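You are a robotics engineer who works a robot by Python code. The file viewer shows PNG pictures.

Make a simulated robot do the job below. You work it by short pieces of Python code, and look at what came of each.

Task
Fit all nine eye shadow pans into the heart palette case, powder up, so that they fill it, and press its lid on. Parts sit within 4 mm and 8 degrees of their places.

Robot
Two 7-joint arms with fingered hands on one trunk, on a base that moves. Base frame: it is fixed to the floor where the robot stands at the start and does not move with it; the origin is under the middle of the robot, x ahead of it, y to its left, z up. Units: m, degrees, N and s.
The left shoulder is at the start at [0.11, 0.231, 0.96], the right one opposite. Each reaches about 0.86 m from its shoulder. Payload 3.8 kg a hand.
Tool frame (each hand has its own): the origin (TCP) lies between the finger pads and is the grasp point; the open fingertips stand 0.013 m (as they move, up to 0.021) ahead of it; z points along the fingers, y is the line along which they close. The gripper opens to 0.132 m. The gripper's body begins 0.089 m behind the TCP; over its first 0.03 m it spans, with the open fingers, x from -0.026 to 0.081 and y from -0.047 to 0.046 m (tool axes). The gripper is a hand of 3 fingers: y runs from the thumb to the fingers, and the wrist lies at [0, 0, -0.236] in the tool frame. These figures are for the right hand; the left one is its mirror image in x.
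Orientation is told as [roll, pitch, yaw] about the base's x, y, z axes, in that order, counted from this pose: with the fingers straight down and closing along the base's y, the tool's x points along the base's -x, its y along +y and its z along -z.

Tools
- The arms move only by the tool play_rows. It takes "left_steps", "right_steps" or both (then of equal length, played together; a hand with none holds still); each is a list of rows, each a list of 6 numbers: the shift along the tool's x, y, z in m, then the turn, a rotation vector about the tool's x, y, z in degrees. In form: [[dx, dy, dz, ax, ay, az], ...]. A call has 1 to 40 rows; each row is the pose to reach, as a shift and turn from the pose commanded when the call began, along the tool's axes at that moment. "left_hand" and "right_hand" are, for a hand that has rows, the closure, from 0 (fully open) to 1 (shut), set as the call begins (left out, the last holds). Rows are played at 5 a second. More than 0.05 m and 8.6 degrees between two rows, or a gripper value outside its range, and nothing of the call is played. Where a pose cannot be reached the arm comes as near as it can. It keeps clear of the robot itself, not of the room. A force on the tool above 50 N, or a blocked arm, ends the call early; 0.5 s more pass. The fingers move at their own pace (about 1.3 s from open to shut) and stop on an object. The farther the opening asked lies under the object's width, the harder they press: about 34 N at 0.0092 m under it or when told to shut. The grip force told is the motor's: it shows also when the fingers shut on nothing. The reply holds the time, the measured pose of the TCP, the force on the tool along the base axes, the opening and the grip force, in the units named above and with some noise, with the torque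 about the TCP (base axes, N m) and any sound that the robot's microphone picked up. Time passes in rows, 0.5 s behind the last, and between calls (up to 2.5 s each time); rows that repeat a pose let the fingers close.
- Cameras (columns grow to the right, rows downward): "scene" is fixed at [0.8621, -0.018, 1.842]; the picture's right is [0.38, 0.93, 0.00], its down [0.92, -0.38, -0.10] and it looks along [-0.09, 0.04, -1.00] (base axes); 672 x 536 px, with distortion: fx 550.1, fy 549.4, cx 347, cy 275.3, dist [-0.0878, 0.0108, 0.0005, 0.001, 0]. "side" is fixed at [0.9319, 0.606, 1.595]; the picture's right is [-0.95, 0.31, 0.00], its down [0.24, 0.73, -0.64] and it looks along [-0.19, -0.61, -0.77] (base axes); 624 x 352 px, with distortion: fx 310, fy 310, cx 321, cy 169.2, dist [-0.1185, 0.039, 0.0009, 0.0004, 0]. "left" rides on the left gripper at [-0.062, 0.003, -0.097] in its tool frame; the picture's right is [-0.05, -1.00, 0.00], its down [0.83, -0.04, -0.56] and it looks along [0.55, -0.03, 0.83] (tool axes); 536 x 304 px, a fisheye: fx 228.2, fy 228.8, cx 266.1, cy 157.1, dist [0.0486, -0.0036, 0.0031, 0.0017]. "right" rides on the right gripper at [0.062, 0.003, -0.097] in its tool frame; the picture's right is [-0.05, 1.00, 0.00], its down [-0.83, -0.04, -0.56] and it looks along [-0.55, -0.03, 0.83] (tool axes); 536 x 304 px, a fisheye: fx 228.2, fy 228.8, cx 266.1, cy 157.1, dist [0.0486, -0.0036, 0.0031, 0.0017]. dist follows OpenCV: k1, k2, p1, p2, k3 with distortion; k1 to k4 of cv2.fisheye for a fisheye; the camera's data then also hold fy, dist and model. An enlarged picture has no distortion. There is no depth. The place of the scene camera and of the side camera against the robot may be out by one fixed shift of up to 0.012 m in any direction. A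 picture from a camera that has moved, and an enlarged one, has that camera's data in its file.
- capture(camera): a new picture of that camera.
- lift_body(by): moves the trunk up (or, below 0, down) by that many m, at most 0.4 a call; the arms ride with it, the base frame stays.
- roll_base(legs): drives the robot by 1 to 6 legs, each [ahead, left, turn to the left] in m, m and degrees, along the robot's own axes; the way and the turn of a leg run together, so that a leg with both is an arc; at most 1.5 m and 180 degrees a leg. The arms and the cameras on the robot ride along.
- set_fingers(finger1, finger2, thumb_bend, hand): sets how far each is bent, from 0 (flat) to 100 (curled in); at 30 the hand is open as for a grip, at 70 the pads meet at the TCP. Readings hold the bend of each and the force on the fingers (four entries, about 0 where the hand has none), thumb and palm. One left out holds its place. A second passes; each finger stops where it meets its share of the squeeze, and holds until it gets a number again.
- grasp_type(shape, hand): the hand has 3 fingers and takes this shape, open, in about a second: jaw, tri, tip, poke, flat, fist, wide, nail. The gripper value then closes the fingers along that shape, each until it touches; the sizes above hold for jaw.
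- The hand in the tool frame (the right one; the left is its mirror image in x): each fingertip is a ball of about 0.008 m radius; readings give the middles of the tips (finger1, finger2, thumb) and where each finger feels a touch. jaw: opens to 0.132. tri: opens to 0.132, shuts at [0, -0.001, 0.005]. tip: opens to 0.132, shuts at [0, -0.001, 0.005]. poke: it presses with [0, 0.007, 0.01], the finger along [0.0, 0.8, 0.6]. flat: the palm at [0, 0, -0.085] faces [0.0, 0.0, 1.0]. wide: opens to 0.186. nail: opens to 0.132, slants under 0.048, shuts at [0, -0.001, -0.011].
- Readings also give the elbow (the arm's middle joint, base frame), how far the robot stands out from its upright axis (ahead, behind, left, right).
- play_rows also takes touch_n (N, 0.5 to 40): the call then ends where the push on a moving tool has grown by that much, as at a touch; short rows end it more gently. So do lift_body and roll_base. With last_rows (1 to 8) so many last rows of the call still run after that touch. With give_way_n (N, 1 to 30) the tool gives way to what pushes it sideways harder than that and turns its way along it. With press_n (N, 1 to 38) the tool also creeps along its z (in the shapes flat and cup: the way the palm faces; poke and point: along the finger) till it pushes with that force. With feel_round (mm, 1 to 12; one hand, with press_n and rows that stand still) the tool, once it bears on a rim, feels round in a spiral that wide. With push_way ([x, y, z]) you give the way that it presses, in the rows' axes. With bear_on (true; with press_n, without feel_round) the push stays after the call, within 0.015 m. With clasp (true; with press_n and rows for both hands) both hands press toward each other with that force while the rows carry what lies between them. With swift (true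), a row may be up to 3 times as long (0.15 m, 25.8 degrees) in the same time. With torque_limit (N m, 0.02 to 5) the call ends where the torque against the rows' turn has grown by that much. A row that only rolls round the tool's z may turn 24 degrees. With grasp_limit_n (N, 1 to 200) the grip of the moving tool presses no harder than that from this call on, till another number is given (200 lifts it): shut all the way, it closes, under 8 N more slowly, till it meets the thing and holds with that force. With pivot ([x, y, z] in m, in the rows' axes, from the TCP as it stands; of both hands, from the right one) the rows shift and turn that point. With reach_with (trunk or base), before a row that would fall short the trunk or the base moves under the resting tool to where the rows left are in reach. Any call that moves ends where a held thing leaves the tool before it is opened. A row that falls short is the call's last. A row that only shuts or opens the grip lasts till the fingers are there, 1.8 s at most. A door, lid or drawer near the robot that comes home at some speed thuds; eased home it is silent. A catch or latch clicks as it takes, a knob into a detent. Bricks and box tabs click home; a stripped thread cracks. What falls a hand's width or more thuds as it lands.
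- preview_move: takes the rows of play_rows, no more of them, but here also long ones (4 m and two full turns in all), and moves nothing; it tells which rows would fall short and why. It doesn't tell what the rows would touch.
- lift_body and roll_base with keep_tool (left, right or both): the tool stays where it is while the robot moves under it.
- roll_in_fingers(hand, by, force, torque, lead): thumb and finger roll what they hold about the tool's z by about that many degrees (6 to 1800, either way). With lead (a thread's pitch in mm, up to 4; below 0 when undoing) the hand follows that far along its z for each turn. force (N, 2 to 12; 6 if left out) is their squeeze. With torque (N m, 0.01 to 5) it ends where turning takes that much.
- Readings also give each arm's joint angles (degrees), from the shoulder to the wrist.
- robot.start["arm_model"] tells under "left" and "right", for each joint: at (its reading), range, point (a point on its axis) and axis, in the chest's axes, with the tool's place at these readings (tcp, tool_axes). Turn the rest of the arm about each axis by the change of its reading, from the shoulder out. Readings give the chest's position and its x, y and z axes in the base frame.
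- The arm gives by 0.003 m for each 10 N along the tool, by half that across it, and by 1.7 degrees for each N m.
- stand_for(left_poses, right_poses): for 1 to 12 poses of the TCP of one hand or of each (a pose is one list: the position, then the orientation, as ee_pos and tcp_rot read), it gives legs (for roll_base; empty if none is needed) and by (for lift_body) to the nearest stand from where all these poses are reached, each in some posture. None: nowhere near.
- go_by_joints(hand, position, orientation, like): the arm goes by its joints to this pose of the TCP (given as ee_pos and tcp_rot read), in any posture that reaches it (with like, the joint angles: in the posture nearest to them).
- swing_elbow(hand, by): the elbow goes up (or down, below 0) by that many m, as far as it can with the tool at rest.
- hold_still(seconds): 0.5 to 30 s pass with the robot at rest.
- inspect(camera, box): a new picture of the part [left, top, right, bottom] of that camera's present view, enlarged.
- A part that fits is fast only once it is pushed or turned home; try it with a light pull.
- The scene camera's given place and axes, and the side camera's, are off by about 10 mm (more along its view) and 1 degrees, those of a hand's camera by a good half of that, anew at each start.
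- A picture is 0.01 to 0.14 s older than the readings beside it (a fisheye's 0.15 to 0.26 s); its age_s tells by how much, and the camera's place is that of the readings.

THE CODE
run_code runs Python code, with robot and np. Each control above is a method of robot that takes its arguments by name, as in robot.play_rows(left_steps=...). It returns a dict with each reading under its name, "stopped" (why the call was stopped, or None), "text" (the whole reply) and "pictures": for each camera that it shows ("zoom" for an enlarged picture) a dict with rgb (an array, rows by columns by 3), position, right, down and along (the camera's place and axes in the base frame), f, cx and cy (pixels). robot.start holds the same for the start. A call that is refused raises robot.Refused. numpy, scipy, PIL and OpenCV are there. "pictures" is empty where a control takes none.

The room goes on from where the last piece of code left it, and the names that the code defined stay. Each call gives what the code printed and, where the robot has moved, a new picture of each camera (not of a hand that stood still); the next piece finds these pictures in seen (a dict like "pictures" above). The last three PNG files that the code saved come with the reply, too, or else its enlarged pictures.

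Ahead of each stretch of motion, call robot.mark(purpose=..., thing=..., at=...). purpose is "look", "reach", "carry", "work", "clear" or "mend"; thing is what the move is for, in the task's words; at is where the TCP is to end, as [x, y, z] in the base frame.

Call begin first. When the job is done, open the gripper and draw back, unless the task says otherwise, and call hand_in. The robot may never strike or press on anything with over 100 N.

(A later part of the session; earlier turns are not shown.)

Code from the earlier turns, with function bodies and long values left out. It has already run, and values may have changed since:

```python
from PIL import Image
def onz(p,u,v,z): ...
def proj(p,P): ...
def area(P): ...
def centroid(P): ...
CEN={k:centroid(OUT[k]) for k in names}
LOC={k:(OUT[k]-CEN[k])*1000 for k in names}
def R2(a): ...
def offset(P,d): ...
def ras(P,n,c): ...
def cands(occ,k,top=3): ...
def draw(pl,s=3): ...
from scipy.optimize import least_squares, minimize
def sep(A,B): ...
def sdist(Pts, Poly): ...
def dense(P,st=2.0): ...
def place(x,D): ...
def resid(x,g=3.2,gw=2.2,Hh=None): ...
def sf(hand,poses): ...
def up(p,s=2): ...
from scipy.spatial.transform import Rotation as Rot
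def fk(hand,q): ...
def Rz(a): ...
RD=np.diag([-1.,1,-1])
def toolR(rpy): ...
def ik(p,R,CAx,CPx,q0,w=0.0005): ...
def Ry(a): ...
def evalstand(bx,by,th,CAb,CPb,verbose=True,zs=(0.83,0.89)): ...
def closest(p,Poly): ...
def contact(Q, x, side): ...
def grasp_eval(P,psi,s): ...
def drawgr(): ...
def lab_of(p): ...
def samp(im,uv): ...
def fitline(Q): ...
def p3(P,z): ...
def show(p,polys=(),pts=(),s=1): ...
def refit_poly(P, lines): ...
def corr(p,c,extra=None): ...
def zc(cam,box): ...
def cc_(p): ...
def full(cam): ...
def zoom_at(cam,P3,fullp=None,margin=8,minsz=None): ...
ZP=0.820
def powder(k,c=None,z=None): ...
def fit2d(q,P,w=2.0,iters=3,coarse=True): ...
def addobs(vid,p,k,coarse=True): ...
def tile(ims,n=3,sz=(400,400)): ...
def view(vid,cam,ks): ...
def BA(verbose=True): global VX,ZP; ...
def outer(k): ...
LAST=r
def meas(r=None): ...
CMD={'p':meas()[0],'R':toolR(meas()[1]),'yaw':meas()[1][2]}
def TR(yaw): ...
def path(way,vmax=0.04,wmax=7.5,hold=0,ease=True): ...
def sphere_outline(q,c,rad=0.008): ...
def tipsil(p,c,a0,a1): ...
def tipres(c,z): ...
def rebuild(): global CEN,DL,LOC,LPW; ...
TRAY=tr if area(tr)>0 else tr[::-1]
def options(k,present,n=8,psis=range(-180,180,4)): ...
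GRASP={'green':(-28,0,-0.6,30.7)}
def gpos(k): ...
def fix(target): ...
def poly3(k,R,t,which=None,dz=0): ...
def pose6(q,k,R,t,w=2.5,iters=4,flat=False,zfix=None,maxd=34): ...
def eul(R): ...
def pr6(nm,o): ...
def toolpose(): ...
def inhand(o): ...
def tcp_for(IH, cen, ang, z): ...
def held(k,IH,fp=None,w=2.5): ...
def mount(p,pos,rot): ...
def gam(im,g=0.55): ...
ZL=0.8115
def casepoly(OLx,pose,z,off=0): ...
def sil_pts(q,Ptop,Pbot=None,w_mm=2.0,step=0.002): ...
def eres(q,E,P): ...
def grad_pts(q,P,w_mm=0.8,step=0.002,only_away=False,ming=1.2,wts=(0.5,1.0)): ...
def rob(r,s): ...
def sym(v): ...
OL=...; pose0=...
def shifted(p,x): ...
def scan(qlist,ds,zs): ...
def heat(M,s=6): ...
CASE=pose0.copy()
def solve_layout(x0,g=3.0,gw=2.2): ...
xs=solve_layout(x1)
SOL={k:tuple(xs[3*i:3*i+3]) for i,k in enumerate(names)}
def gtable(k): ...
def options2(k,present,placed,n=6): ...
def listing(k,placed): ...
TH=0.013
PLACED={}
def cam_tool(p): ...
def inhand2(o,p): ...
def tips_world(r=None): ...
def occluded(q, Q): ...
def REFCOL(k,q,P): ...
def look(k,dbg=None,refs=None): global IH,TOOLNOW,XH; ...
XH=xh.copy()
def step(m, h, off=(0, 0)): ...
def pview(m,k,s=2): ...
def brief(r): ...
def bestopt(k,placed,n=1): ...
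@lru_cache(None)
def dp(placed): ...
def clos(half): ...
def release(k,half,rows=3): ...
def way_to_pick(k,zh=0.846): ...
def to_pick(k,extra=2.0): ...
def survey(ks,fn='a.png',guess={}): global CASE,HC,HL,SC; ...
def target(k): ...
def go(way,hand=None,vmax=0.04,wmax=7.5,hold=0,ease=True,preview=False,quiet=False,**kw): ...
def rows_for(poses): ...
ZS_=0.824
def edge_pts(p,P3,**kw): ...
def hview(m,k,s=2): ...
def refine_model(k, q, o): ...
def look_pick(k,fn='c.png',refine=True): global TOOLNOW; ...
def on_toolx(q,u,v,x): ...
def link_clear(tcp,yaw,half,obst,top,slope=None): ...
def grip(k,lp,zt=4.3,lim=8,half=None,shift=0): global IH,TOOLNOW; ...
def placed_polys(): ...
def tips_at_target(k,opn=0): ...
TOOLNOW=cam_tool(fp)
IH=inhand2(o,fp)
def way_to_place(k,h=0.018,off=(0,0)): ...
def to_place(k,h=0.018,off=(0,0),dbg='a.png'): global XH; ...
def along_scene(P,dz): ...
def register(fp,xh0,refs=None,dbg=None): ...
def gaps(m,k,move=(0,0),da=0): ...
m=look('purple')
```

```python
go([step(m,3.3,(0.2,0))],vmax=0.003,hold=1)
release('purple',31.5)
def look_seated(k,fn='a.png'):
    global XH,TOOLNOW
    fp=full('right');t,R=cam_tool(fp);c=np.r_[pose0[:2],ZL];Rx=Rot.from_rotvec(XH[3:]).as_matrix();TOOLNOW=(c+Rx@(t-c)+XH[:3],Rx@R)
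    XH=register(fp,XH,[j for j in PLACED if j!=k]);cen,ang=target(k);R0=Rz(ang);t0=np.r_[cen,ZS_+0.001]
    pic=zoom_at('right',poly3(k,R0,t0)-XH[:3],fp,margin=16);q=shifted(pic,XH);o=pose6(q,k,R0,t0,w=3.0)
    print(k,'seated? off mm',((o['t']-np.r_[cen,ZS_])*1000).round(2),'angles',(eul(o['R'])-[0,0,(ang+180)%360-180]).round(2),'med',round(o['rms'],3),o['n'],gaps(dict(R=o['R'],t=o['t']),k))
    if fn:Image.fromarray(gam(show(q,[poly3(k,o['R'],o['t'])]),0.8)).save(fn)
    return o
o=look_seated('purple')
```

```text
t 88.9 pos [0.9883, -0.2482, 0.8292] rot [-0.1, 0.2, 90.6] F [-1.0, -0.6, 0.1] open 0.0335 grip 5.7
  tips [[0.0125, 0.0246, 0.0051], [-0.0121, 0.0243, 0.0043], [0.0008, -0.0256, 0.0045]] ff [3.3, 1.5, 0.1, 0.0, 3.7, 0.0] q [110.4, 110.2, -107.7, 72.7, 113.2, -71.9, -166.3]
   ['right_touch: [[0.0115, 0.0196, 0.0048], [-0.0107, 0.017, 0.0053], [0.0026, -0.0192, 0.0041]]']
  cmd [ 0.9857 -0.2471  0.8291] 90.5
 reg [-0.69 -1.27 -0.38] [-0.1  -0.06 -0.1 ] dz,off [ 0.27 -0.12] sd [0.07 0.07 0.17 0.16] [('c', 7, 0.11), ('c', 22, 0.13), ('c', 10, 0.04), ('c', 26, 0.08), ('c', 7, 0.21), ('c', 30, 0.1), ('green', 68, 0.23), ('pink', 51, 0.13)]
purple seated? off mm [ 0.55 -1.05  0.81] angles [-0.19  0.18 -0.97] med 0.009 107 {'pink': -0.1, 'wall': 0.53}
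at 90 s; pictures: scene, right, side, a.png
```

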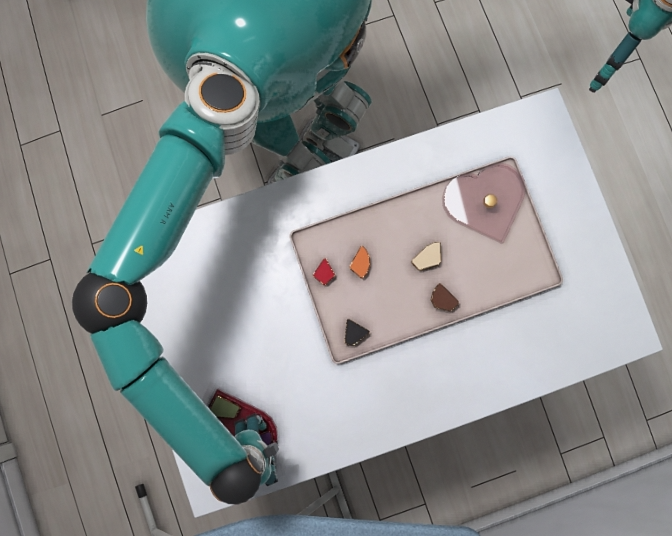

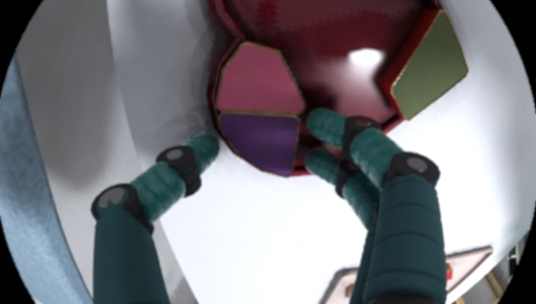

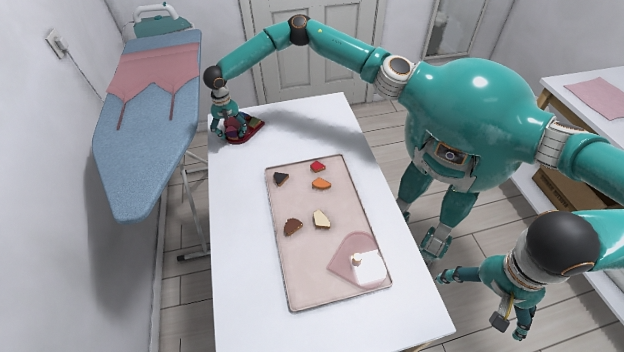

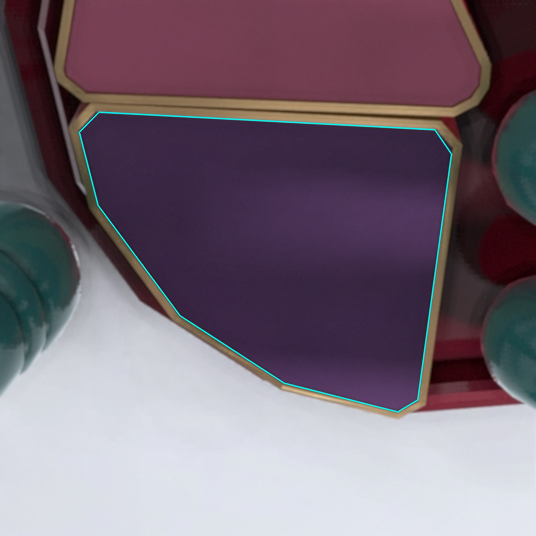

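```python
def to_pick(k,extra=2.0):
    way=way_to_pick(k);pv=robot.preview_move(right_steps=rows_for([(p,TR(y)) for p,y in path(way)[:40]]));print(pv['text'].split('\n')[0])
    if not pv['text'].startswith('every row'):raise Exception(pv['text'])
    robot.mark(purpose='reach',thing=k+' eye shadow pan',at=[*map(float,gpos(k)),0.822])
    go(way,hold=3,hand=None if extra is None else clos(GRASP[k][3]+extra))
def way_to_pick(k,zh=0.840):
    g=gpos(k);y=GRASP[k][0];here=CMD['p'].copy()
    return [(here+[0,0,0.065],CMD['yaw']),(np.r_[g,0.89],y),(np.r_[g,zh],y)]
print(grasp_eval(LOC['cream'],96,0),grasp_eval(LOC['cream'],108,5),grasp_eval(LOC['cream'],104,4))
def tgt_clear(k,psi,s):
    g=grasp_eval(LOC[k],psi,s);y=g[2];cen,ang=target(k)
    W=np.array([[s-12,y[0]-1.5],[s+12,y[1]-1.5],[s,y[2]+1.5]])@R2(psi+ang).T+cen*1000
    P=placed_polys();P.setdefault('purple',LOC['purple']@R2(target('purple')[1]).T+target('purple')[0]*1000)
    return [round(float(v),1) for v in (g[0],g[1],*y)],{j:round(float((-sdist(W,Q)-8).min()),1) for j,Q in P.items() if (-sdist(W,Q)-8).min()<12}
for psi,s in[(96,0),(100,2),(104,3),(108,4),(108,5),(104,6),(108,7),(112,6)]:print(psi,s,tgt_clear('cream',psi,s))
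```

```text
(np.float64(12.059426135906508), np.float64(14.849141112208512), [np.float64(22.846361529900804), np.float64(27.106858596188992), np.float64(-28.56464395498959)]) (np.float64(3.9827811235811414), np.float64(11.64115085222842), [np.float64(24.84015851841198), np.float64(24.09619041813589), np.float64(-32.13913415897865)]) (np.float64(18.542005322562826), np.float64(17.109909138398166), [np.float64(24.37907990178875), np.float64(25.128895389520387), np.float64(-31.401616451180786)])
96 0 ([12.1, 14.8, 22.8, 27.1, -28.6], {'pink': 3.4, 'purple': 11.0})
100 2 ([17.5, 17.5, 23.7, 26.2, -29.8], {'pink': -0.6, 'purple': 7.6})
104 3 ([22.9, 21.5, 24.3, 25.3, -31.0], {'pink': -3.7, 'purple': 5.2})
108 4 ([6.3, 11.6, 24.8, 24.3, -32.1], {'pink': -6.9, 'purple': 2.7})
108 5 ([4.0, 11.6, 24.8, 24.1, -32.1], {'pink': -7.9, 'purple': 1.9})
104 6 ([1.1, 7.6, 24.6, 24.9, -31.8], {'pink': -6.8, 'purple': 2.8})
108 7 ([13.3, 13.3, 24.9, 23.7, -31.8], {'pink': -9.8, 'purple': 0.1})
112 6 ([9.2, 15.6, 25.3, 23.0, -32.0], {'pink': -10.8, 'purple': -1.0})
at 90 s; pictures: none, as the robot has not moved
```

```python
def scan_grips(k,placed,present,top=8,maxdiff=2.5,need=-99):
    rot=(SOL[k][0]+180)%360-180;PPx=place(xs,LOC);out=[]
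    for psi in range(-180,180,2):
        for s in np.arange(-12,12.1,1.0):
            key=(k,psi,s)
            if key not in GC:
                Q=LOC[k]@R2(psi);c1=contact(Q,s-12,1);c2=contact(Q,s+12,1)
                GC[key]=None if (c1 is None or c2 is None or abs(c1[0]-c2[0])>4.5) else grasp_eval(LOC[k],psi,s)
            g=GC[key]
            if g is None or abs(g[2][0]-g[2][1])>maxdiff or g[0]>22:continue
            nb=[grasp_eval(LOC[k],psi,s+d) for d in(-1.5,1.5)]
            if any(n_ is None for n_ in nb):continue
            A=max(g[0],*[n_[0] for n_ in nb]);sl=max(g[1],*[n_[1] for n_ in nb]);y=g[2]
            mid=((y[0]+y[1])/2+y[2])/2;half=max(y[0]-mid,y[1]-mid,mid-y[2])+4
            loc=np.array([[s-12,mid+half],[s+12,mid+half],[s,mid-half]])@R2(psi).T;pts=loc+CEN[k]*1000
            cl=min([-sdist(pts,LOC[j]+CEN[j]*1000).max() for j in present if j!=k]+[sdist(pts,TRAY*1000).min()-2])-8
            loc2=np.r_[np.array([[s-12,y[0]-1.5],[s+12,y[1]-1.5],[s,y[2]+1.5]])@R2(psi).T,loc];tp_=loc2@R2(SOL[k][0]).T+SOL[k][1:]
            ct=min([-sdist(tp_,PPx[j]).max()-8 for j in placed])
            out.append((A+0.45*sl+0.4*abs(s)+2*abs(y[0]-y[1])+4*max(0,3-cl)+min(20,8*max(0,1.5-ct)),psi,s,A,sl,y[0]-y[1],cl,ct,mid,half,psi+rot))
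    out.sort();sel=[]
    for o_ in out:
        if all(abs((o_[1]-q_[1]+180)%360-180)>7 or abs(o_[2]-q_[2])>4 for q_ in sel):sel.append(o_)
        if len(sel)>=top:break
    print(k,'after',placed)
    for o_ in sel:print('   cost %.0f psi %d s %.0f fric %.0f slope %.0f diff %.1f clear %.1f tgt %.1f mid %.1f half %.1f place %.0f'%o_)
GC={}
done=['green','blue','pink','purple']
scan_grips('cream',done,['orange','brown','black','red'])
scan_grips('orange',done,['brown','black','red'],5)
scan_grips('brown',done+['orange','cream'],['black','red'],6)
scan_grips('brown',done+['cream'],['black','red','orange'],4)
scan_grips('orange',done+['brown'],['black','red'],4)
scan_grips('black',done+['orange','cream','brown'],['red'],5)
scan_grips('red',done+['orange','cream','brown','black'],[],5)
```

```text
cream after ['green', 'blue', 'pink', 'purple']
   cost 33 psi -102 s 2 fric 20 slope 18 diff -1.9 clear 13.5 tgt 1.8 mid 0.1 half 32.9 place -171
   cost 40 psi 110 s 4 fric 10 slope 14 diff 1.1 clear 19.9 tgt -9.4 mid -3.9 half 32.9 place 41
   cost 41 psi 100 s 8 fric 11 slope 11 diff -1.0 clear 18.3 tgt -7.1 mid -3.0 half 32.8 place 31
   cost 42 psi -94 s -2 fric 12 slope 15 diff 1.4 clear 16.7 tgt -5.7 mid 0.0 half 32.6 place -163
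   cost 43 psi 88 s 12 fric 5 slope 23 diff -1.7 clear 16.4 tgt -4.7 mid -0.5 half 33.4 place 19
   cost 44 psi -66 s -3 fric 3 slope 41 diff 0.8 clear 15.5 tgt -11.4 mid 1.2 half 30.7 place -135
   cost 44 psi 110 s 9 fric 10 slope 14 diff 2.4 clear 24.2 tgt -14.2 mid -3.8 half 32.9 place 41
   cost 47 psi -86 s -5 fric 11 slope 27 diff 1.0 clear 14.6 tgt -12.5 mid 0.1 half 31.8 place -155
orange after ['green', 'blue', 'pink', 'purple']
   cost 11 psi 130 s 0 fric 6 slope 7 diff 0.9 clear 20.3 tgt 1.9 mid -0.9 half 29.1 place 4
   cost 11 psi -54 s 11 fric 2 slope 12 diff -0.1 clear 22.8 tgt 3.0 mid 1.1 half 28.6 place -180
   cost 21 psi -54 s 6 fric 5 slope 20 diff -2.2 clear 26.5 tgt 6.3 mid 1.0 half 29.7 place -180
   cost 21 psi -44 s 7 fric 8 slope 23 diff 0.0 clear 22.0 tgt 4.1 mid -0.2 half 28.9 place -170
   cost 22 psi 126 s 5 fric 13 slope 13 diff -0.7 clear 25.9 tgt 7.5 mid -0.4 half 28.8 place -0
brown after ['green', 'blue', 'pink', 'purple', 'orange', 'cream']
   cost 32 psi 134 s 3 fric 4 slope 15 diff -0.2 clear 10.7 tgt -15.3 mid -3.8 half 37.9 place 294
   cost 37 psi -154 s 3 fric 3 slope 28 diff 0.2 clear 12.3 tgt -18.7 mid 0.8 half 30.1 place 6
   cost 39 psi 24 s -1 fric 11 slope 12 diff 1.0 clear 19.2 tgt -19.7 mid -3.4 half 32.8 place 184
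   cost 41 psi 16 s 2 fric 10 slope 12 diff -2.4 clear 20.8 tgt -19.5 mid -3.2 half 33.6 place 176
   cost 43 psi 126 s 5 fric 12 slope 16 diff -1.0 clear 7.5 tgt -12.1 mid -3.3 half 38.5 place 286
   cost 45 psi 16 s -3 fric 13 slope 14 diff -2.4 clear 25.9 tgt -18.7 mid -2.9 half 32.9 place 176
brown after ['green', 'blue', 'pink', 'purple', 'cream']
   cost 32 psi 134 s 3 fric 4 slope 15 diff -0.2 clear 10.7 tgt -15.3 mid -3.8 half 37.9 place 294
   cost 37 psi -154 s 3 fric 3 slope 28 diff 0.2 clear 12.3 tgt -18.6 mid 0.8 half 30.1 place 6
   cost 38 psi 62 s -8 fric 8 slope 57 diff 0.6 clear 10.1 tgt 2.8 mid 1.3 half 32.6 place 222
   cost 39 psi 24 s -1 fric 11 slope 12 diff 1.0 clear 19.2 tgt -11.0 mid -3.4 half 32.8 place 184
orange after ['green', 'blue', 'pink', 'purple', 'brown']
   cost 31 psi 130 s 0 fric 6 slope 7 diff 0.9 clear 20.3 tgt -19.6 mid -0.9 half 29.1 place 4
   cost 31 psi -54 s 11 fric 2 slope 12 diff -0.1 clear 22.8 tgt -18.8 mid 1.1 half 28.6 place -180
   cost 41 psi -54 s 6 fric 5 slope 20 diff -2.2 clear 26.5 tgt -19.8 mid 1.0 half 29.7 place -180
   cost 41 psi 128 s -5 fric 12 slope 17 diff 0.1 clear 16.9 tgt -18.7 mid -1.3 half 29.2 place 2
black after ['green', 'blue', 'pink', 'purple', 'orange', 'cream', 'brown']
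   cost 31 psi 154 s 2 fric 5 slope 5 diff 1.4 clear 3.9 tgt -18.6 mid -5.7 half 35.6 place 180
   cost 38 psi 36 s -3 fric 11 slope 11 diff -0.0 clear 3.5 tgt -18.6 mid -4.6 half 34.3 place 62
   cost 39 psi 150 s 7 fric 11 slope 11 diff -0.3 clear 6.6 tgt -19.0 mid -5.3 half 34.8 place 176
   cost 55 psi 36 s -8 fric 17 slope 17 diff -0.0 clear 1.2 tgt -18.6 mid -4.1 half 33.8 place 62
   cost 56 psi -80 s -5 fric 10 slope 11 diff -2.0 clear -2.6 tgt -0.1 mid -5.5 half 36.0 place -54
red after ['green', 'blue', 'pink', 'purple', 'orange', 'cream', 'brown', 'black']
   cost 37 psi -66 s 3 fric 7 slope 9 diff 1.9 clear 3.2 tgt -20.4 mid 1.4 half 29.9 place -58
   cost 49 psi -74 s 0 fric 18 slope 17 diff -1.4 clear 9.1 tgt -18.2 mid 0.8 half 30.4 place -66
   cost 50 psi 118 s 8 fric 8 slope 9 diff -2.1 clear 0.2 tgt -20.6 mid -1.7 half 31.3 place 126
   cost 56 psi -74 s 5 fric 17 slope 37 diff -0.1 clear 5.2 tgt -18.4 mid 1.4 half 28.8 place -66
   cost 56 psi -66 s -2 fric 20 slope 35 diff 0.3 clear 7.6 tgt -18.7 mid 0.8 half 29.3 place -58
at 90 s; pictures: none, as the robot has not moved
```

```python
for psi in(92,96,98):
    for s in(-4,-2,0):print('cream',psi,s,tgt_clear('cream',psi,s))
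for psi in(-104,-100,-96):
    for s in(1,3,5):print('cream',psi,s,tgt_clear('cream',psi,s))
for psi,s in[(104,2),(108,3),(112,3),(116,4),(120,4),(-92,-1),(-76,-2),(-64,-2),(-60,0)]:print('brown',psi,s,tgt_clear('brown',psi,s))
```

```text
cream 92 -4 ([10.9, 18.8, 21.1, 27.7, -27.5], {'pink': 9.2})
cream 92 -2 ([10.9, 18.8, 21.8, 27.9, -27.8], {'pink': 7.2})
cream 92 0 ([11.0, 18.8, 22.5, 28.0, -28.2], {'pink': 5.2})
cream 96 -4 ([12.1, 14.8, 21.8, 27.1, -27.6], {'pink': 7.4})
cream 96 -2 ([12.1, 14.8, 22.3, 27.1, -28.1], {'pink': 5.4})
cream 96 0 ([12.1, 14.8, 22.8, 27.1, -28.6], {'pink': 3.4, 'purple': 11.0})
cream 98 -4 ([15.5, 15.5, 22.2, 26.8, -27.7], {'pink': 6.5})
cream 98 -2 ([15.5, 15.5, 22.6, 26.8, -28.3], {'pink': 4.4, 'purple': 12.0})
cream 98 0 ([15.5, 15.5, 23.1, 26.7, -28.8], {'pink': 2.4, 'purple': 10.2})
cream -104 1 ([23.2, 20.4, 26.7, 29.4, -28.5], {'green': 3.9, 'pink': 1.7, 'purple': 9.5})
cream -104 3 ([23.2, 20.4, 26.9, 29.7, -27.7], {'green': 2.1, 'pink': 3.6, 'purple': 11.2})
cream -104 5 ([25.9, 23.0, 27.2, 29.9, -27.0], {'green': 0.3, 'pink': 5.6})
cream -100 1 ([17.8, 16.4, 27.3, 28.4, -27.9], {'green': 5.7, 'pink': -0.1, 'purple': 8.0})
cream -100 3 ([19.6, 18.2, 27.4, 28.5, -27.3], {'green': 3.8, 'pink': 1.9, 'purple': 9.7})
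cream -100 5 ([33.7, 30.8, 27.5, 28.5, -26.3], {'green': 2.0, 'pink': 3.8, 'purple': 11.4})
cream -96 1 ([13.6, 13.6, 28.1, 27.4, -27.5], {'green': 7.5, 'pink': -1.9, 'purple': 6.5})
cream -96 3 ([28.3, 26.8, 28.0, 27.4, -26.7], {'green': 5.6, 'pink': 0.1, 'purple': 8.1})
cream -96 5 ([28.3, 26.8, 28.0, 27.3, -25.7], {'green': 3.7, 'pink': 2.0, 'purple': 9.8})
brown 104 2 ([0.9, 32.2, 31.3, 35.3, -34.1], {'blue': 5.8, 'pink': 11.5})
brown 108 3 ([2.7, 32.0, 31.3, 35.1, -34.2], {'blue': 2.5, 'pink': 10.2})
brown 112 3 ([9.6, 30.3, 30.6, 34.8, -34.5], {'blue': 0.2, 'pink': 7.8})
brown 116 4 ([11.0, 26.3, 30.5, 33.9, -35.1], {'blue': -3.1, 'pink': 6.7})
brown 120 4 ([11.4, 22.3, 30.2, 32.8, -35.9], {'blue': -5.5, 'pink': 4.5})
brown -92 -1 ([4.8, 33.6, 31.7, 26.2, -38.1], {'blue': 3.6, 'pink': 11.9})
brown -76 -2 ([21.0, 45.9, 33.3, 31.2, -34.7], {'blue': -6.2})
brown -64 -2 ([7.2, 22.7, 35.0, 33.1, -33.1], {'blue': -12.7})
brown -60 0 ([4.7, 18.7, 35.7, 32.4, -33.0], {'blue': -12.7})
at 90 s; pictures: none, as the robot has not moved
```

```python
GRASP['cream']=(96,-2,-1.7,32.8)
to_pick('cream',1.5)
survey(['green','blue','pink','purple'])
lp=look_pick('cream')
print(link_clear(np.r_[gpos('cream'),ZP+0.0043],96,34.3,[LOC[j]+CEN[j]*1000 for j in('brown','orange')],ZP))
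```

```text
every row is in reach
t 94.2 pos [0.7902, 0.1733, 0.8398] rot [-0.1, -0.1, 96.1] F [0.08, 0.17, 0.09] open 0.0501 grip 0.1
  tips [[0.0118, 0.0333, 0.0055], [-0.0125, 0.0329, 0.0053], [-0.0001, -0.0334, 0.0045]] ff [0.1, 0.0, 0.0, 0.1, 0.1, 0.1] q [120.2, 75.4, -93.6, 114.6, 98.5, -75.0, -89.1]
  cmd [0.7897 0.1744 0.84  ] 96.0
case [ 0.9511 -0.2987 -4.082 ] moved mm [0.01 0.01] 0.01 446
  green off mm [-0.67 -0.04] deg 0.29 med 0.06 133 wall 0.22
  blue off mm [-0.49  0.19] deg 0.22 med 0.02 104 wall 0.16
  pink off mm [ 0.03 -0.21] deg -0.13 med 0.03 97 wall 0.4
  purple off mm [ 0.51 -0.97] deg -0.85 med 0.02 107 wall 0.57
  gaps [('purple', 'pink', 0.3)]
 model change mm [0.05 0.   0.11 0.   0.   0.   0.08 0.   0.   0.03]
cream seen at [ 0.6  -1.79  0.97] 0.33 med 0.034 142 | tool vs cmd [-0.81 -1.78  0.5 ] | to go [ 1.420e+00  1.000e-02 -2.152e+01] 0.22
[77.1, 80.9, 9.0]
at 94 s; pictures: scene, right, side, a.png, c.png
```

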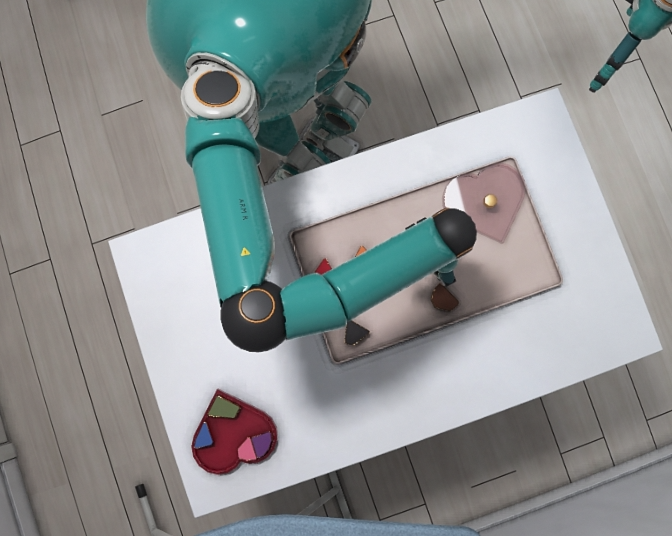

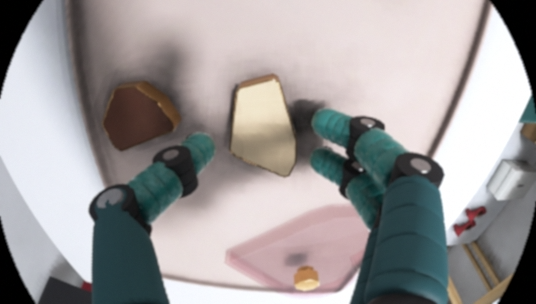

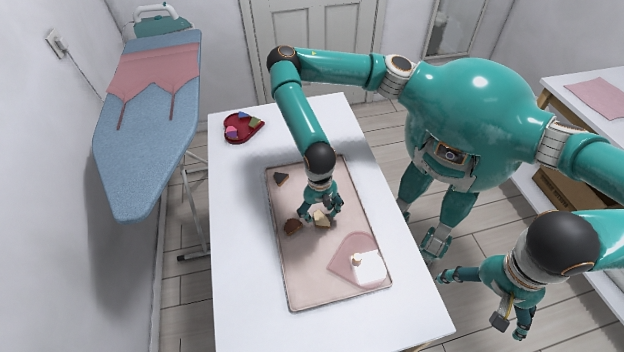

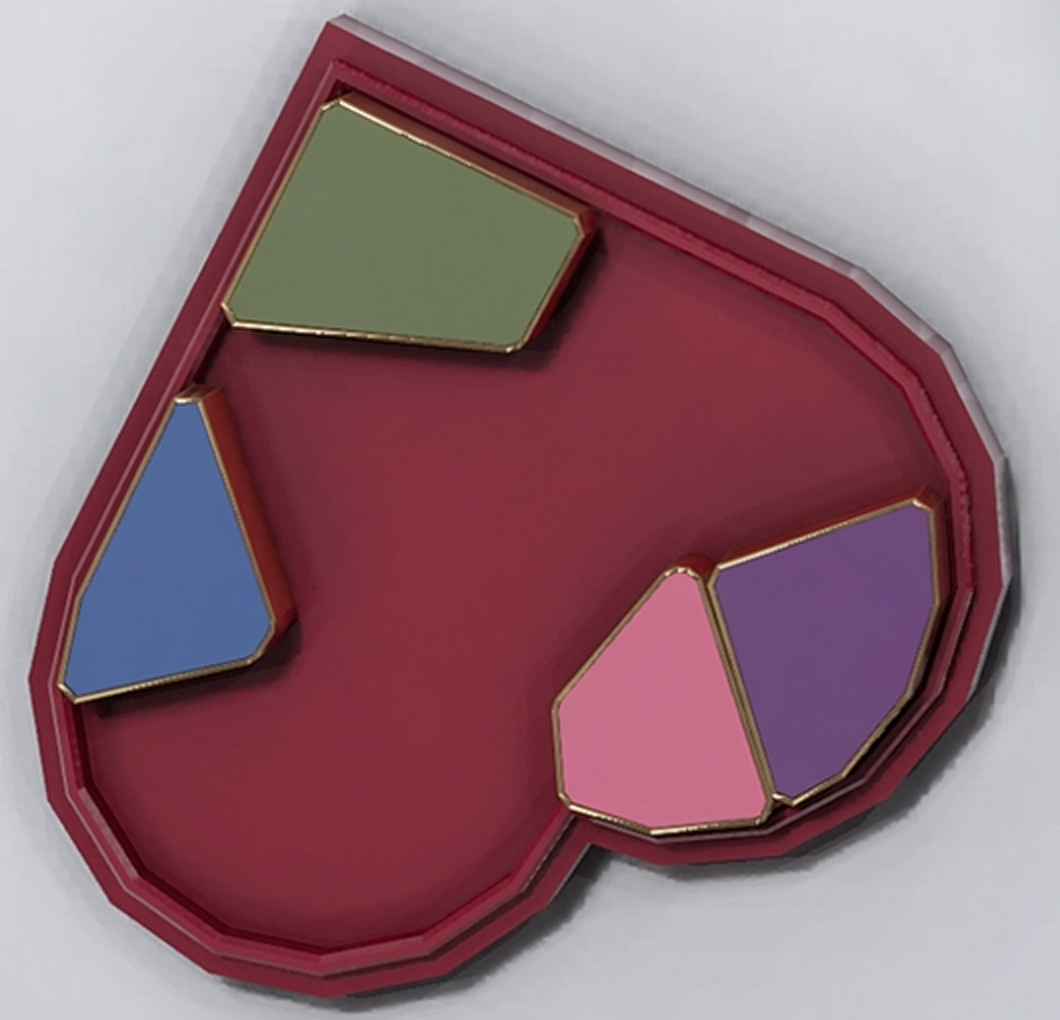

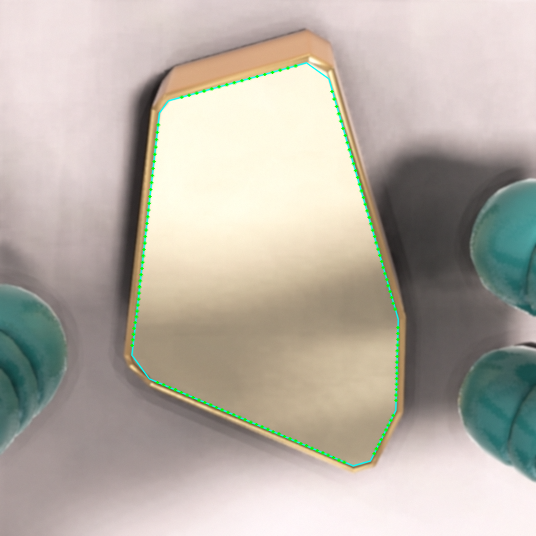

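```python
def grip(k,lp,zt=4.3,lim=8,half=None,tolz=1.2,tolxy=1.5):
    global IH,TOOLNOW
    go([(CMD['p']+lp['d']+[0,0,zt/1000],CMD['yaw']+lp['da'])],vmax=0.008,hold=2,quiet=True,hand=None if half is None else clos(half))
    print(' F',LAST['right_ft_force'],'ff',LAST['right_finger forces'],LAST['stopped'])
    if max(LAST['right_finger forces'])>1.0: print('finger touches something');return False
    l2=look_pick(k,None,refine=False);e=l2['d']+[0,0,zt/1000]
    if abs(e[2])>tolz/1000 or np.linalg.norm(e[:2])>tolxy/1000:
        print(' correcting',(e*1000).round(1));go([(CMD['p']+e,CMD['yaw'])],vmax=0.004,hold=0,quiet=True)
    go([(CMD['p'].copy(),CMD['yaw'])],hand=1.0,grasp_limit_n=lim,hold=3,ease=False)
    fp=full('right');TOOLNOW=cam_tool(fp);t,R=TOOLNOW
    psi,s,mid,half=GRASP[k];a=eul(R@RD)[2]-psi
    R0=Rz(a);t0=t+np.r_[-R2(psi+a)@np.array([s,mid])/1000,-zt/1000]
    pic=zoom_at('right',poly3(k,R0,t0),fp,margin=14);q=cc_(pic);o=pose6(q,k,R0,t0,w=3.0);IH=inhand2(o,fp)
    print(' in hand',(IH[1]*1000).round(2),eul(RD@IH[0]).round(2),'med',round(o['rms'],3),o['n'])
    print(' at target',tips_at_target(k))
    Image.fromarray(show(q,[poly3(k,o['R'],o['t'])],o['E'].values())).save('c.png')
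    return min(LAST['right_finger forces'][i] for i in(0,1,4))>1.5 and abs(IH[1][2]-zt/1000)<0.0018 and np.abs(eul(RD@IH[0])[:2]).max()<3
ok=grip('cream',lp,zt=4.6);print(ok)
```

```text
F [-0.4, 0.0, 0.3] ff [0.0, 0.0, 0.1, 0.1, 0.0, 0.1] None
cream seen at [ 1.8  -0.73 -0.07] 0.24 med 0.02 141 | tool vs cmd [ 1.15 -0.71  0.73] | to go [-0.77 -0.02 -5.87] 0.18
 correcting [-0.8 -0.  -1.3]
t 98.2 pos [0.7905, 0.174, 0.8227] rot [-0.1, -0.1, 96.1] F [-0.23, 0.01, 0.19] open 0.033 grip 7.5
  tips [[0.0121, 0.0203, 0.0053], [-0.0118, 0.0259, 0.0054], [-0.0003, -0.0257, 0.004]] ff [2.8, 4.1, 0.0, 0.0, 6.7, 0.0] q [118.2, 74.5, -94.1, 114.2, 96.6, -73.4, -88.8]
   ['right_touch: [[0.0101, 0.0146, 0.0056], [-0.0114, 0.0203, 0.0054], [-0.0021, -0.0204, 0.0044]]']
  cmd [0.7903 0.1744 0.8218] 96.2
 in hand [-1.75  0.13  4.52] [ -0.52   0.11 -96.32] med 0.013 91
 at target (np.float64(386.9374592165493), {'green': array([17.2, 41. , 24. ]), 'blue': array([82.6, 99.3, 49. ]), 'pink': array([43.1, 40.9,  4.7]), 'purple': array([39.3, 21.9, 11.8])}, array([  5.1,   6.2, -42.5]))
True
at 98 s; pictures: scene, right, side, c.png
```

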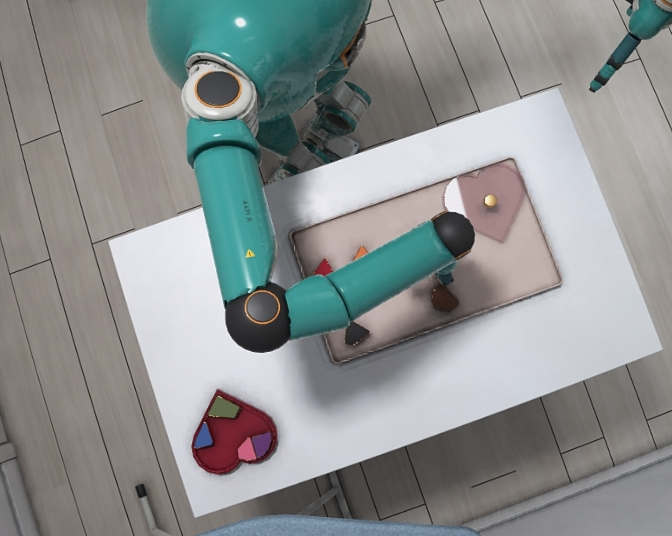

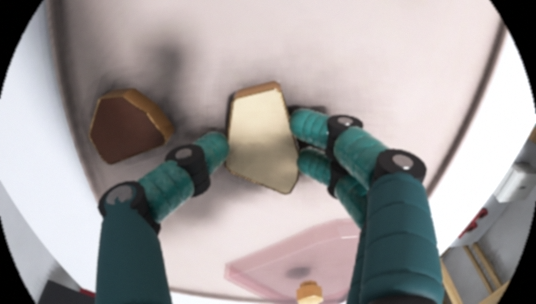

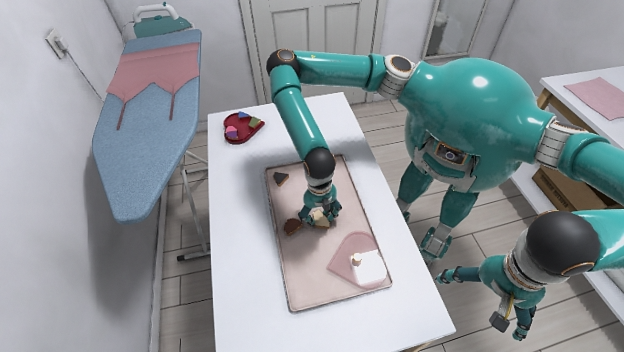

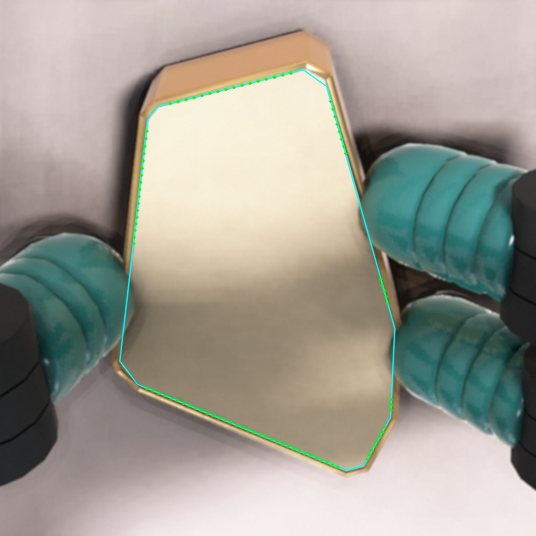

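```python
def clear_at(k,off,da=0):
    cen,ang=target(k);B=LOC[k]@R2(ang+da).T+cen*1000+off
    g={j:round(float(sep(B,P)),2) for j,P in placed_polys().items() if j!=k and sep(B,P)<5}
    g['wall']=round(float(sdist(B,casepoly(OL,CASE,0,-0.0076)[:,:2]*1000).min()),2);return g
def best_entry(k,lim=1.6,wallw=1.0):
    best=None
    for dx in np.arange(-lim,lim+.01,0.2):
        for dy in np.arange(-lim,lim+.01,0.2):
            for da in(-1,-0.5,0,0.5,1):
                g=clear_at(k,np.array([dx,dy]),da);v=min(x*(wallw if j=='wall' else 1) for j,x in g.items())-0.1*np.hypot(dx,dy)-0.05*abs(da)
                if best is None or v>best[0]:best=(v,(round(dx,1),round(dy,1)),da,g)
    return best
print(clear_at('cream',np.zeros(2)));be=best_entry('cream');print(be)
OFFC=np.array([0,0.0008,0.0015])
m=to_place('cream',h=0.017,off=be[1]);print(gaps(m,'cream'))
```

```text
{'green': 2.07, 'pink': 1.98, 'purple': 2.03, 'wall': 0.26}
(np.float64(1.195), (np.float64(-0.0), np.float64(-1.0)), -0.5, {'green': 1.4, 'pink': 1.33, 'purple': 1.88, 'wall': 1.32})
every row is in reach
t 102.1 pos [0.9433, -0.2528, 0.8472] rot [-0.2, 0.1, 27.1] F [-0.27, 0.13, -0.68] open 0.0329 grip 8.5
  tips [[0.0121, 0.0203, 0.0053], [-0.0125, 0.025, 0.0053], [-0.0003, -0.0257, 0.004]] ff [2.6, 4.0, 0.0, 0.0, 6.7, 0.0] q [110.9, 119.7, -103.5, 85.5, 108.3, -74.5, -97.7]
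   ['right_touch: [[0.0102, 0.0158, 0.0052], [-0.0107, 0.0203, 0.005], [-0.0027, -0.0204, 0.0043]]']
  cmd [ 0.9415 -0.2539  0.847 ] 26.9
 in hand [-2.03  0.13  4.34] [-8.300e-01  1.000e-02 -9.619e+01] med 0.012 88
 reg [-1.86 -0.14 -2.25] [-0.06 -0.04 -0.18] dz,off [ 0.6  -0.03] sd [0.06 0.06 0.18 0.18] [('c', 60, 0.03), ('c', 43, 0.07), ('c', 19, 0.02), ('c', 34, 0.01), ('c', 7, 0.1), ('c', 64, 0.03), ('green', 64, 0.07), ('blue', 53, 0.03), ('pink', 9, 0.8), ('purple', 32, 0.04)]
 pan in case frame [ 0.9435 -0.2535  0.8407] [ -0.85  -0.36 -69.21] | to go mm [-0.35  0.81] deg -0.18 above seat mm 16.7
 actual-cmd mm [ 0.22 -0.63 -1.98]
{'green': 1.82, 'pink': 1.22, 'purple': 1.63, 'wall': 1.06}
at 102 s; pictures: scene, right, side, a.png
```

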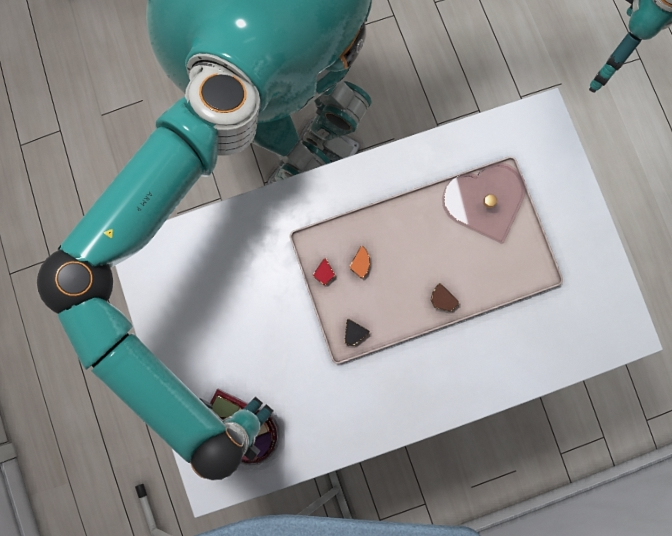

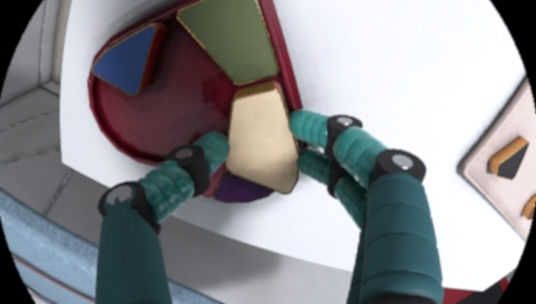

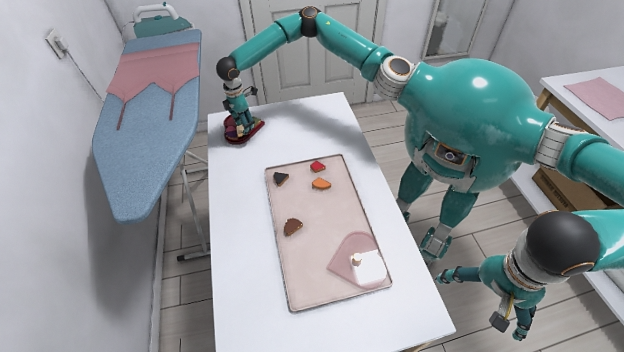

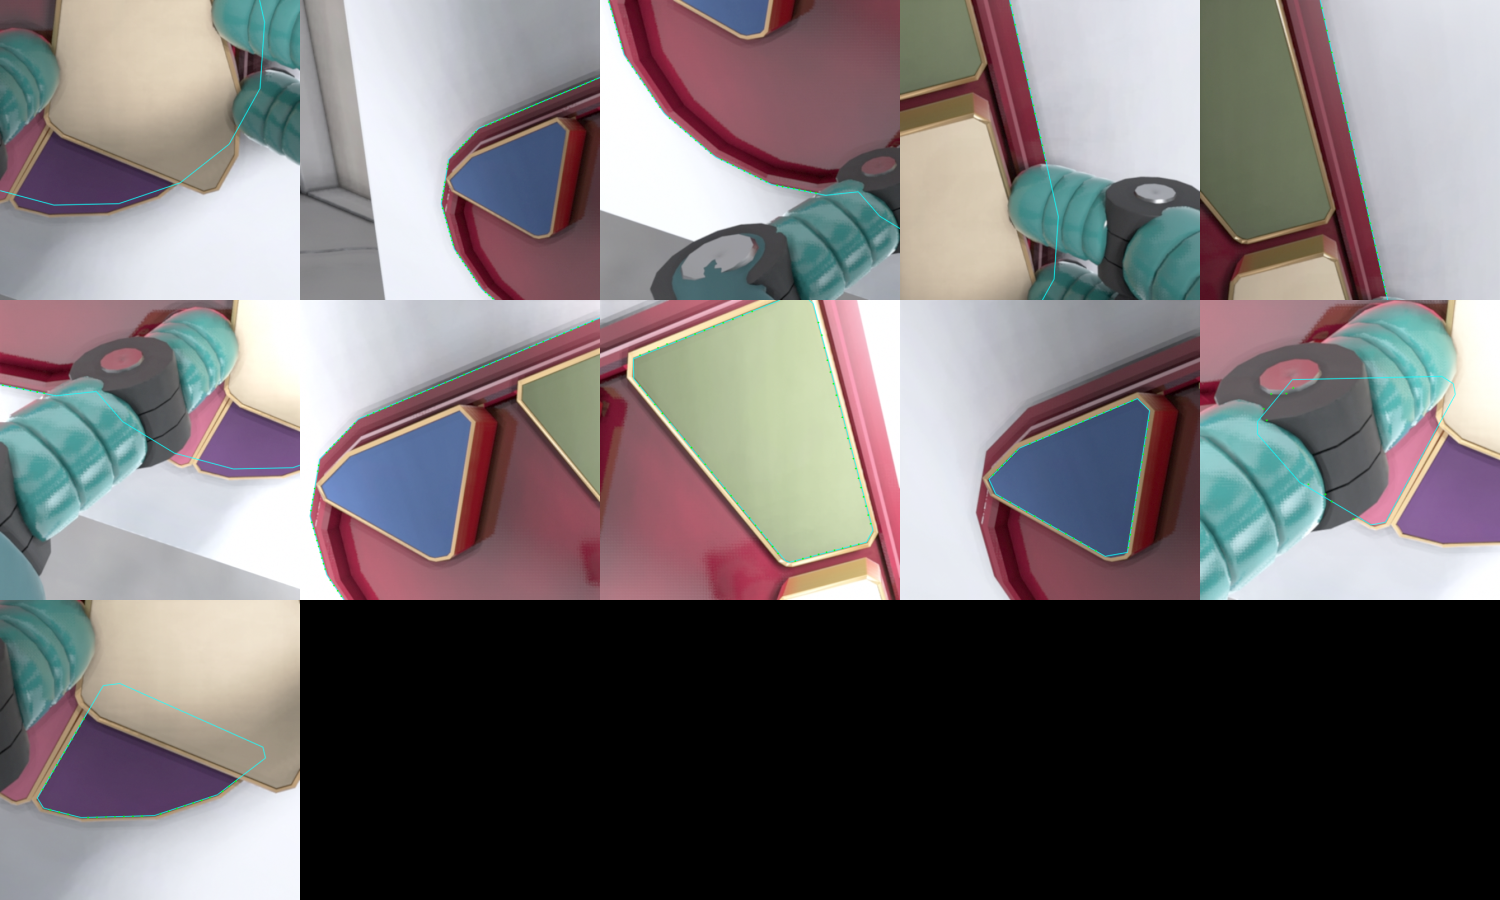

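```python
def set_seat(z):
    global ZS_
    for k,(a,x,y) in PLACED.items():
        p=along_scene(np.array([[x,y,ZS_]]),z-ZS_)[0];PLACED[k]=(a,p[0],p[1])
    ZS_=z
set_seat(0.8245);m['h']=m['t'][2]-ZS_
go([step(m,2.2,(0.1,-0.8))],vmax=0.004,hold=3)
m=look('cream');print(gaps(m,'cream'))
Image.fromarray(pview(m,'cream',1)).save('a.png')
```

```text
t 104.0 pos [0.9426, -0.2532, 0.8339] rot [-0.2, 0.1, 27.1] F [0.11, -0.36, -0.3] open 0.0329 grip 8.0
  tips [[0.0121, 0.0203, 0.0053], [-0.0125, 0.025, 0.0053], [-0.0003, -0.0257, 0.004]] ff [2.7, 4.0, 0.0, 0.1, 6.6, 0.1] q [109.9, 119.1, -104.9, 85.8, 108.8, -71.9, -97.7]
   ['right_touch: [[0.01, 0.0151, 0.0054], [-0.0119, 0.0205, 0.0044], [-0.0024, -0.0203, 0.0051]]']
  cmd [ 0.9412 -0.2539  0.833 ] 26.8
 in hand [-2.04  0.13  4.32] [-8.100e-01 -1.000e-02 -9.618e+01] med 0.011 88
 reg [-1.57  0.06 -1.43] [-0.06 -0.05 -0.16] dz,off [-0.09  0.  ] sd [0.06 0.05 0.16 0.17] [('c', 3, 0.03), ('c', 55, 0.04), ('c', 42, 0.36), ('c', 14, 0.02), ('c', 4, 0.35), ('c', 30, 0.01), ('c', 57, 0.02), ('green', 64, 0.09), ('blue', 53, 0.06), ('pink', 24, 0.14), ('purple', 54, 0.04)]
 pan in case frame [ 0.9431 -0.2528  0.8275] [ -0.89  -0.36 -69.25] | to go mm [0.04 0.12] deg -0.14 above seat mm 2.97
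{'green': 1.87, 'pink': 1.82, 'purple': 2.01, 'wall': 0.36}
at 104 s; pictures: scene, right, side, a.png
```

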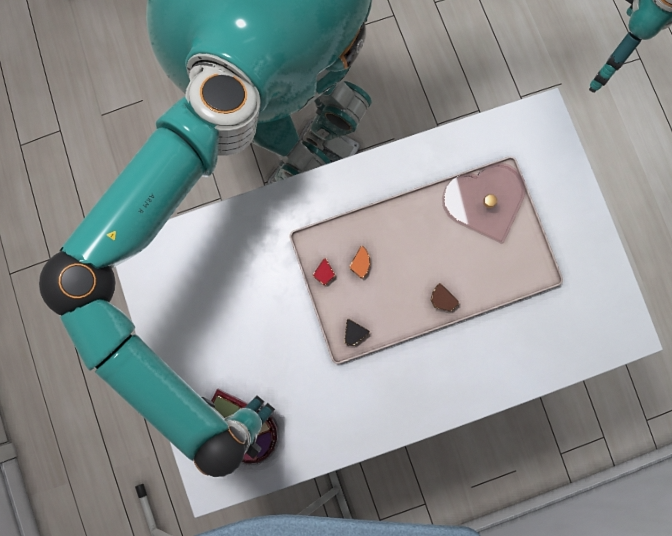

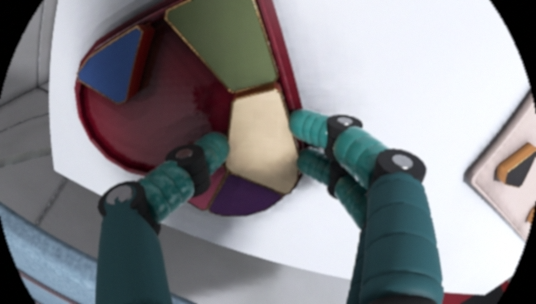

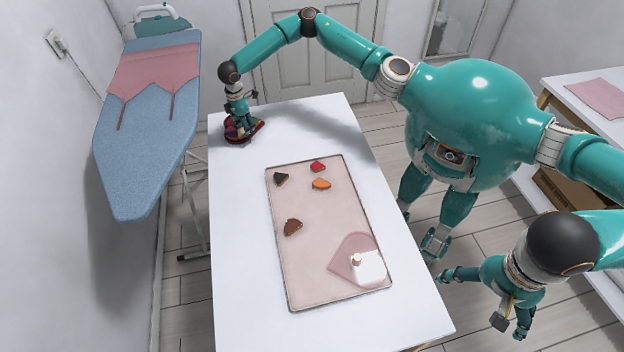

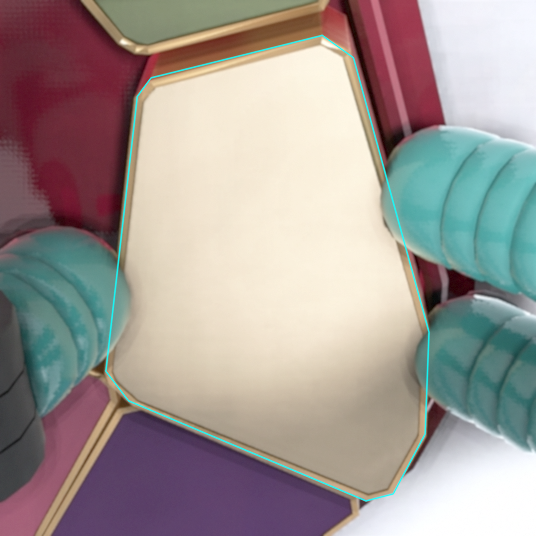

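```python
go([step(m,0.7,(0.2,0.0))],vmax=0.003,hold=1)
release('cream',31.5)
o=look_seated('cream',None)
for psi,s in[(130,0),(130,1),(129,2),(128,3)]:print(psi,s,tgt_clear('orange',psi,s),[round(grasp_eval(LOC['orange'],psi,s+d)[0]) for d in(-1.5,1.5)])
GRASP['orange']=(129,2,-0.7,29.0)
assert abs(o['t'][2]-ZS_)<0.0012
to_pick('orange',2.5)
survey(['green','blue','pink','purple','cream'])
lp=look_pick('orange')
print(link_clear(np.r_[gpos('orange'),ZP+0.0043],129,31.5,[LOC[j]+CEN[j]*1000 for j in('red','black')],ZP))
```

```text
t 104.9 pos [0.9414, -0.2535, 0.8324] rot [-0.1, -0.1, 26.7] F [-0.2, 0.3, 0.1] open 0.0329 grip 8.3
  tips [[0.0121, 0.0203, 0.0053], [-0.0125, 0.025, 0.0053], [-0.0003, -0.0257, 0.004]] ff [2.7, 4.0, 0.0, 0.0, 6.6, 0.0] q [109.7, 119.1, -105.3, 85.7, 109.3, -71.2, -97.6]
   ['right_touch: [[0.01, 0.0157, 0.0053], [-0.0109, 0.0204, 0.0047], [-0.002, -0.0207, 0.005]]']
  cmd [ 0.9415 -0.2538  0.8307] 26.6
 reg [-1.32 -0.84 -1.37] [-0.06  0.02 -0.12] dz,off [-0.1  0. ] sd [0.05 0.05 0.15 0.15] [('c', 9, 0.08), ('c', 54, 0.04), ('c', 39, 0.41), ('c', 22, 0.02), ('c', 30, 0.02), ('c', 56, 0.02), ('green', 64, 0.08), ('blue', 53, 0.07), ('pink', 30, 0.12), ('purple', 54, 0.05)]
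cream seated? off mm [ 0.67  0.02 -0.43] angles [-0.01 -0.14  0.08] med 0.016 141 {'green': 2.54, 'pink': 1.31, 'purple': 1.27, 'wall': 0.29}
130 0 ([5.7, 7.1, 24.3, 23.4, -25.5], {'blue': 2.1}) [6, 6]
130 1 ([5.7, 7.1, 24.2, 23.3, -25.4], {'blue': 3.0}) [6, 6]
129 2 ([6.7, 8.1, 24.0, 23.5, -25.3], {'blue': 4.1}) [7, 7]
128 3 ([7.7, 9.1, 23.8, 23.7, -25.2], {'blue': 5.3}) [8, 8]
every row is in reach
t 110.8 pos [0.7476, 0.0552, 0.8404] rot [-0.1, 0.3, 129.1] F [-0.03, 0.28, 0.35] open 0.0456 grip 0.2
  tips [[0.0116, 0.0312, 0.0047], [-0.012, 0.0313, 0.0053], [0.0004, -0.0317, 0.0043]] ff [0.1, 0.1, 0.0, 0.1, 0.1, 0.0] q [120.1, 97.5, -96.5, 136.2, 95.1, -74.0, -122.6]
  cmd [0.7468 0.0556 0.84  ] 129.0
case [ 0.9511 -0.2987 -4.085 ] moved mm [-0.    0.01] 0.01 446
  green off mm [-0.72  0.06] deg 0.47 med 0.09 133 wall 0.06
  blue off mm [-0.52  0.35] deg 0.23 med 0.02 104 wall 0.24
  pink off mm [-0.03 -0.08] deg -0.13 med 0.03 97 wall 0.45
  purple off mm [ 0.45 -0.86] deg -0.87 med 0.02 107 wall 0.63
  cream off mm [0.56 0.03] deg 0.16 med 0.04 141 wall 0.21
  gaps [('purple', 'cream', 1.4), ('purple', 'pink', 0.3), ('cream', 'pink', 1.4), ('cream', 'green', 2.5)]
 model change mm [0.28 0.   0.   0.06 0.19 0.17 0.01 0.07 0.   0.  ]
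orange seen at [ 1.54 -0.15  0.96] 0.53 med 0.046 123 | tool vs cmd [-0.69 -0.01  0.99] | to go [  2.21  -0.15 -22.03] 0.49
[18.8, 37.7, 71.1]
at 111 s; pictures: scene, right, side, a.png, c.png
```

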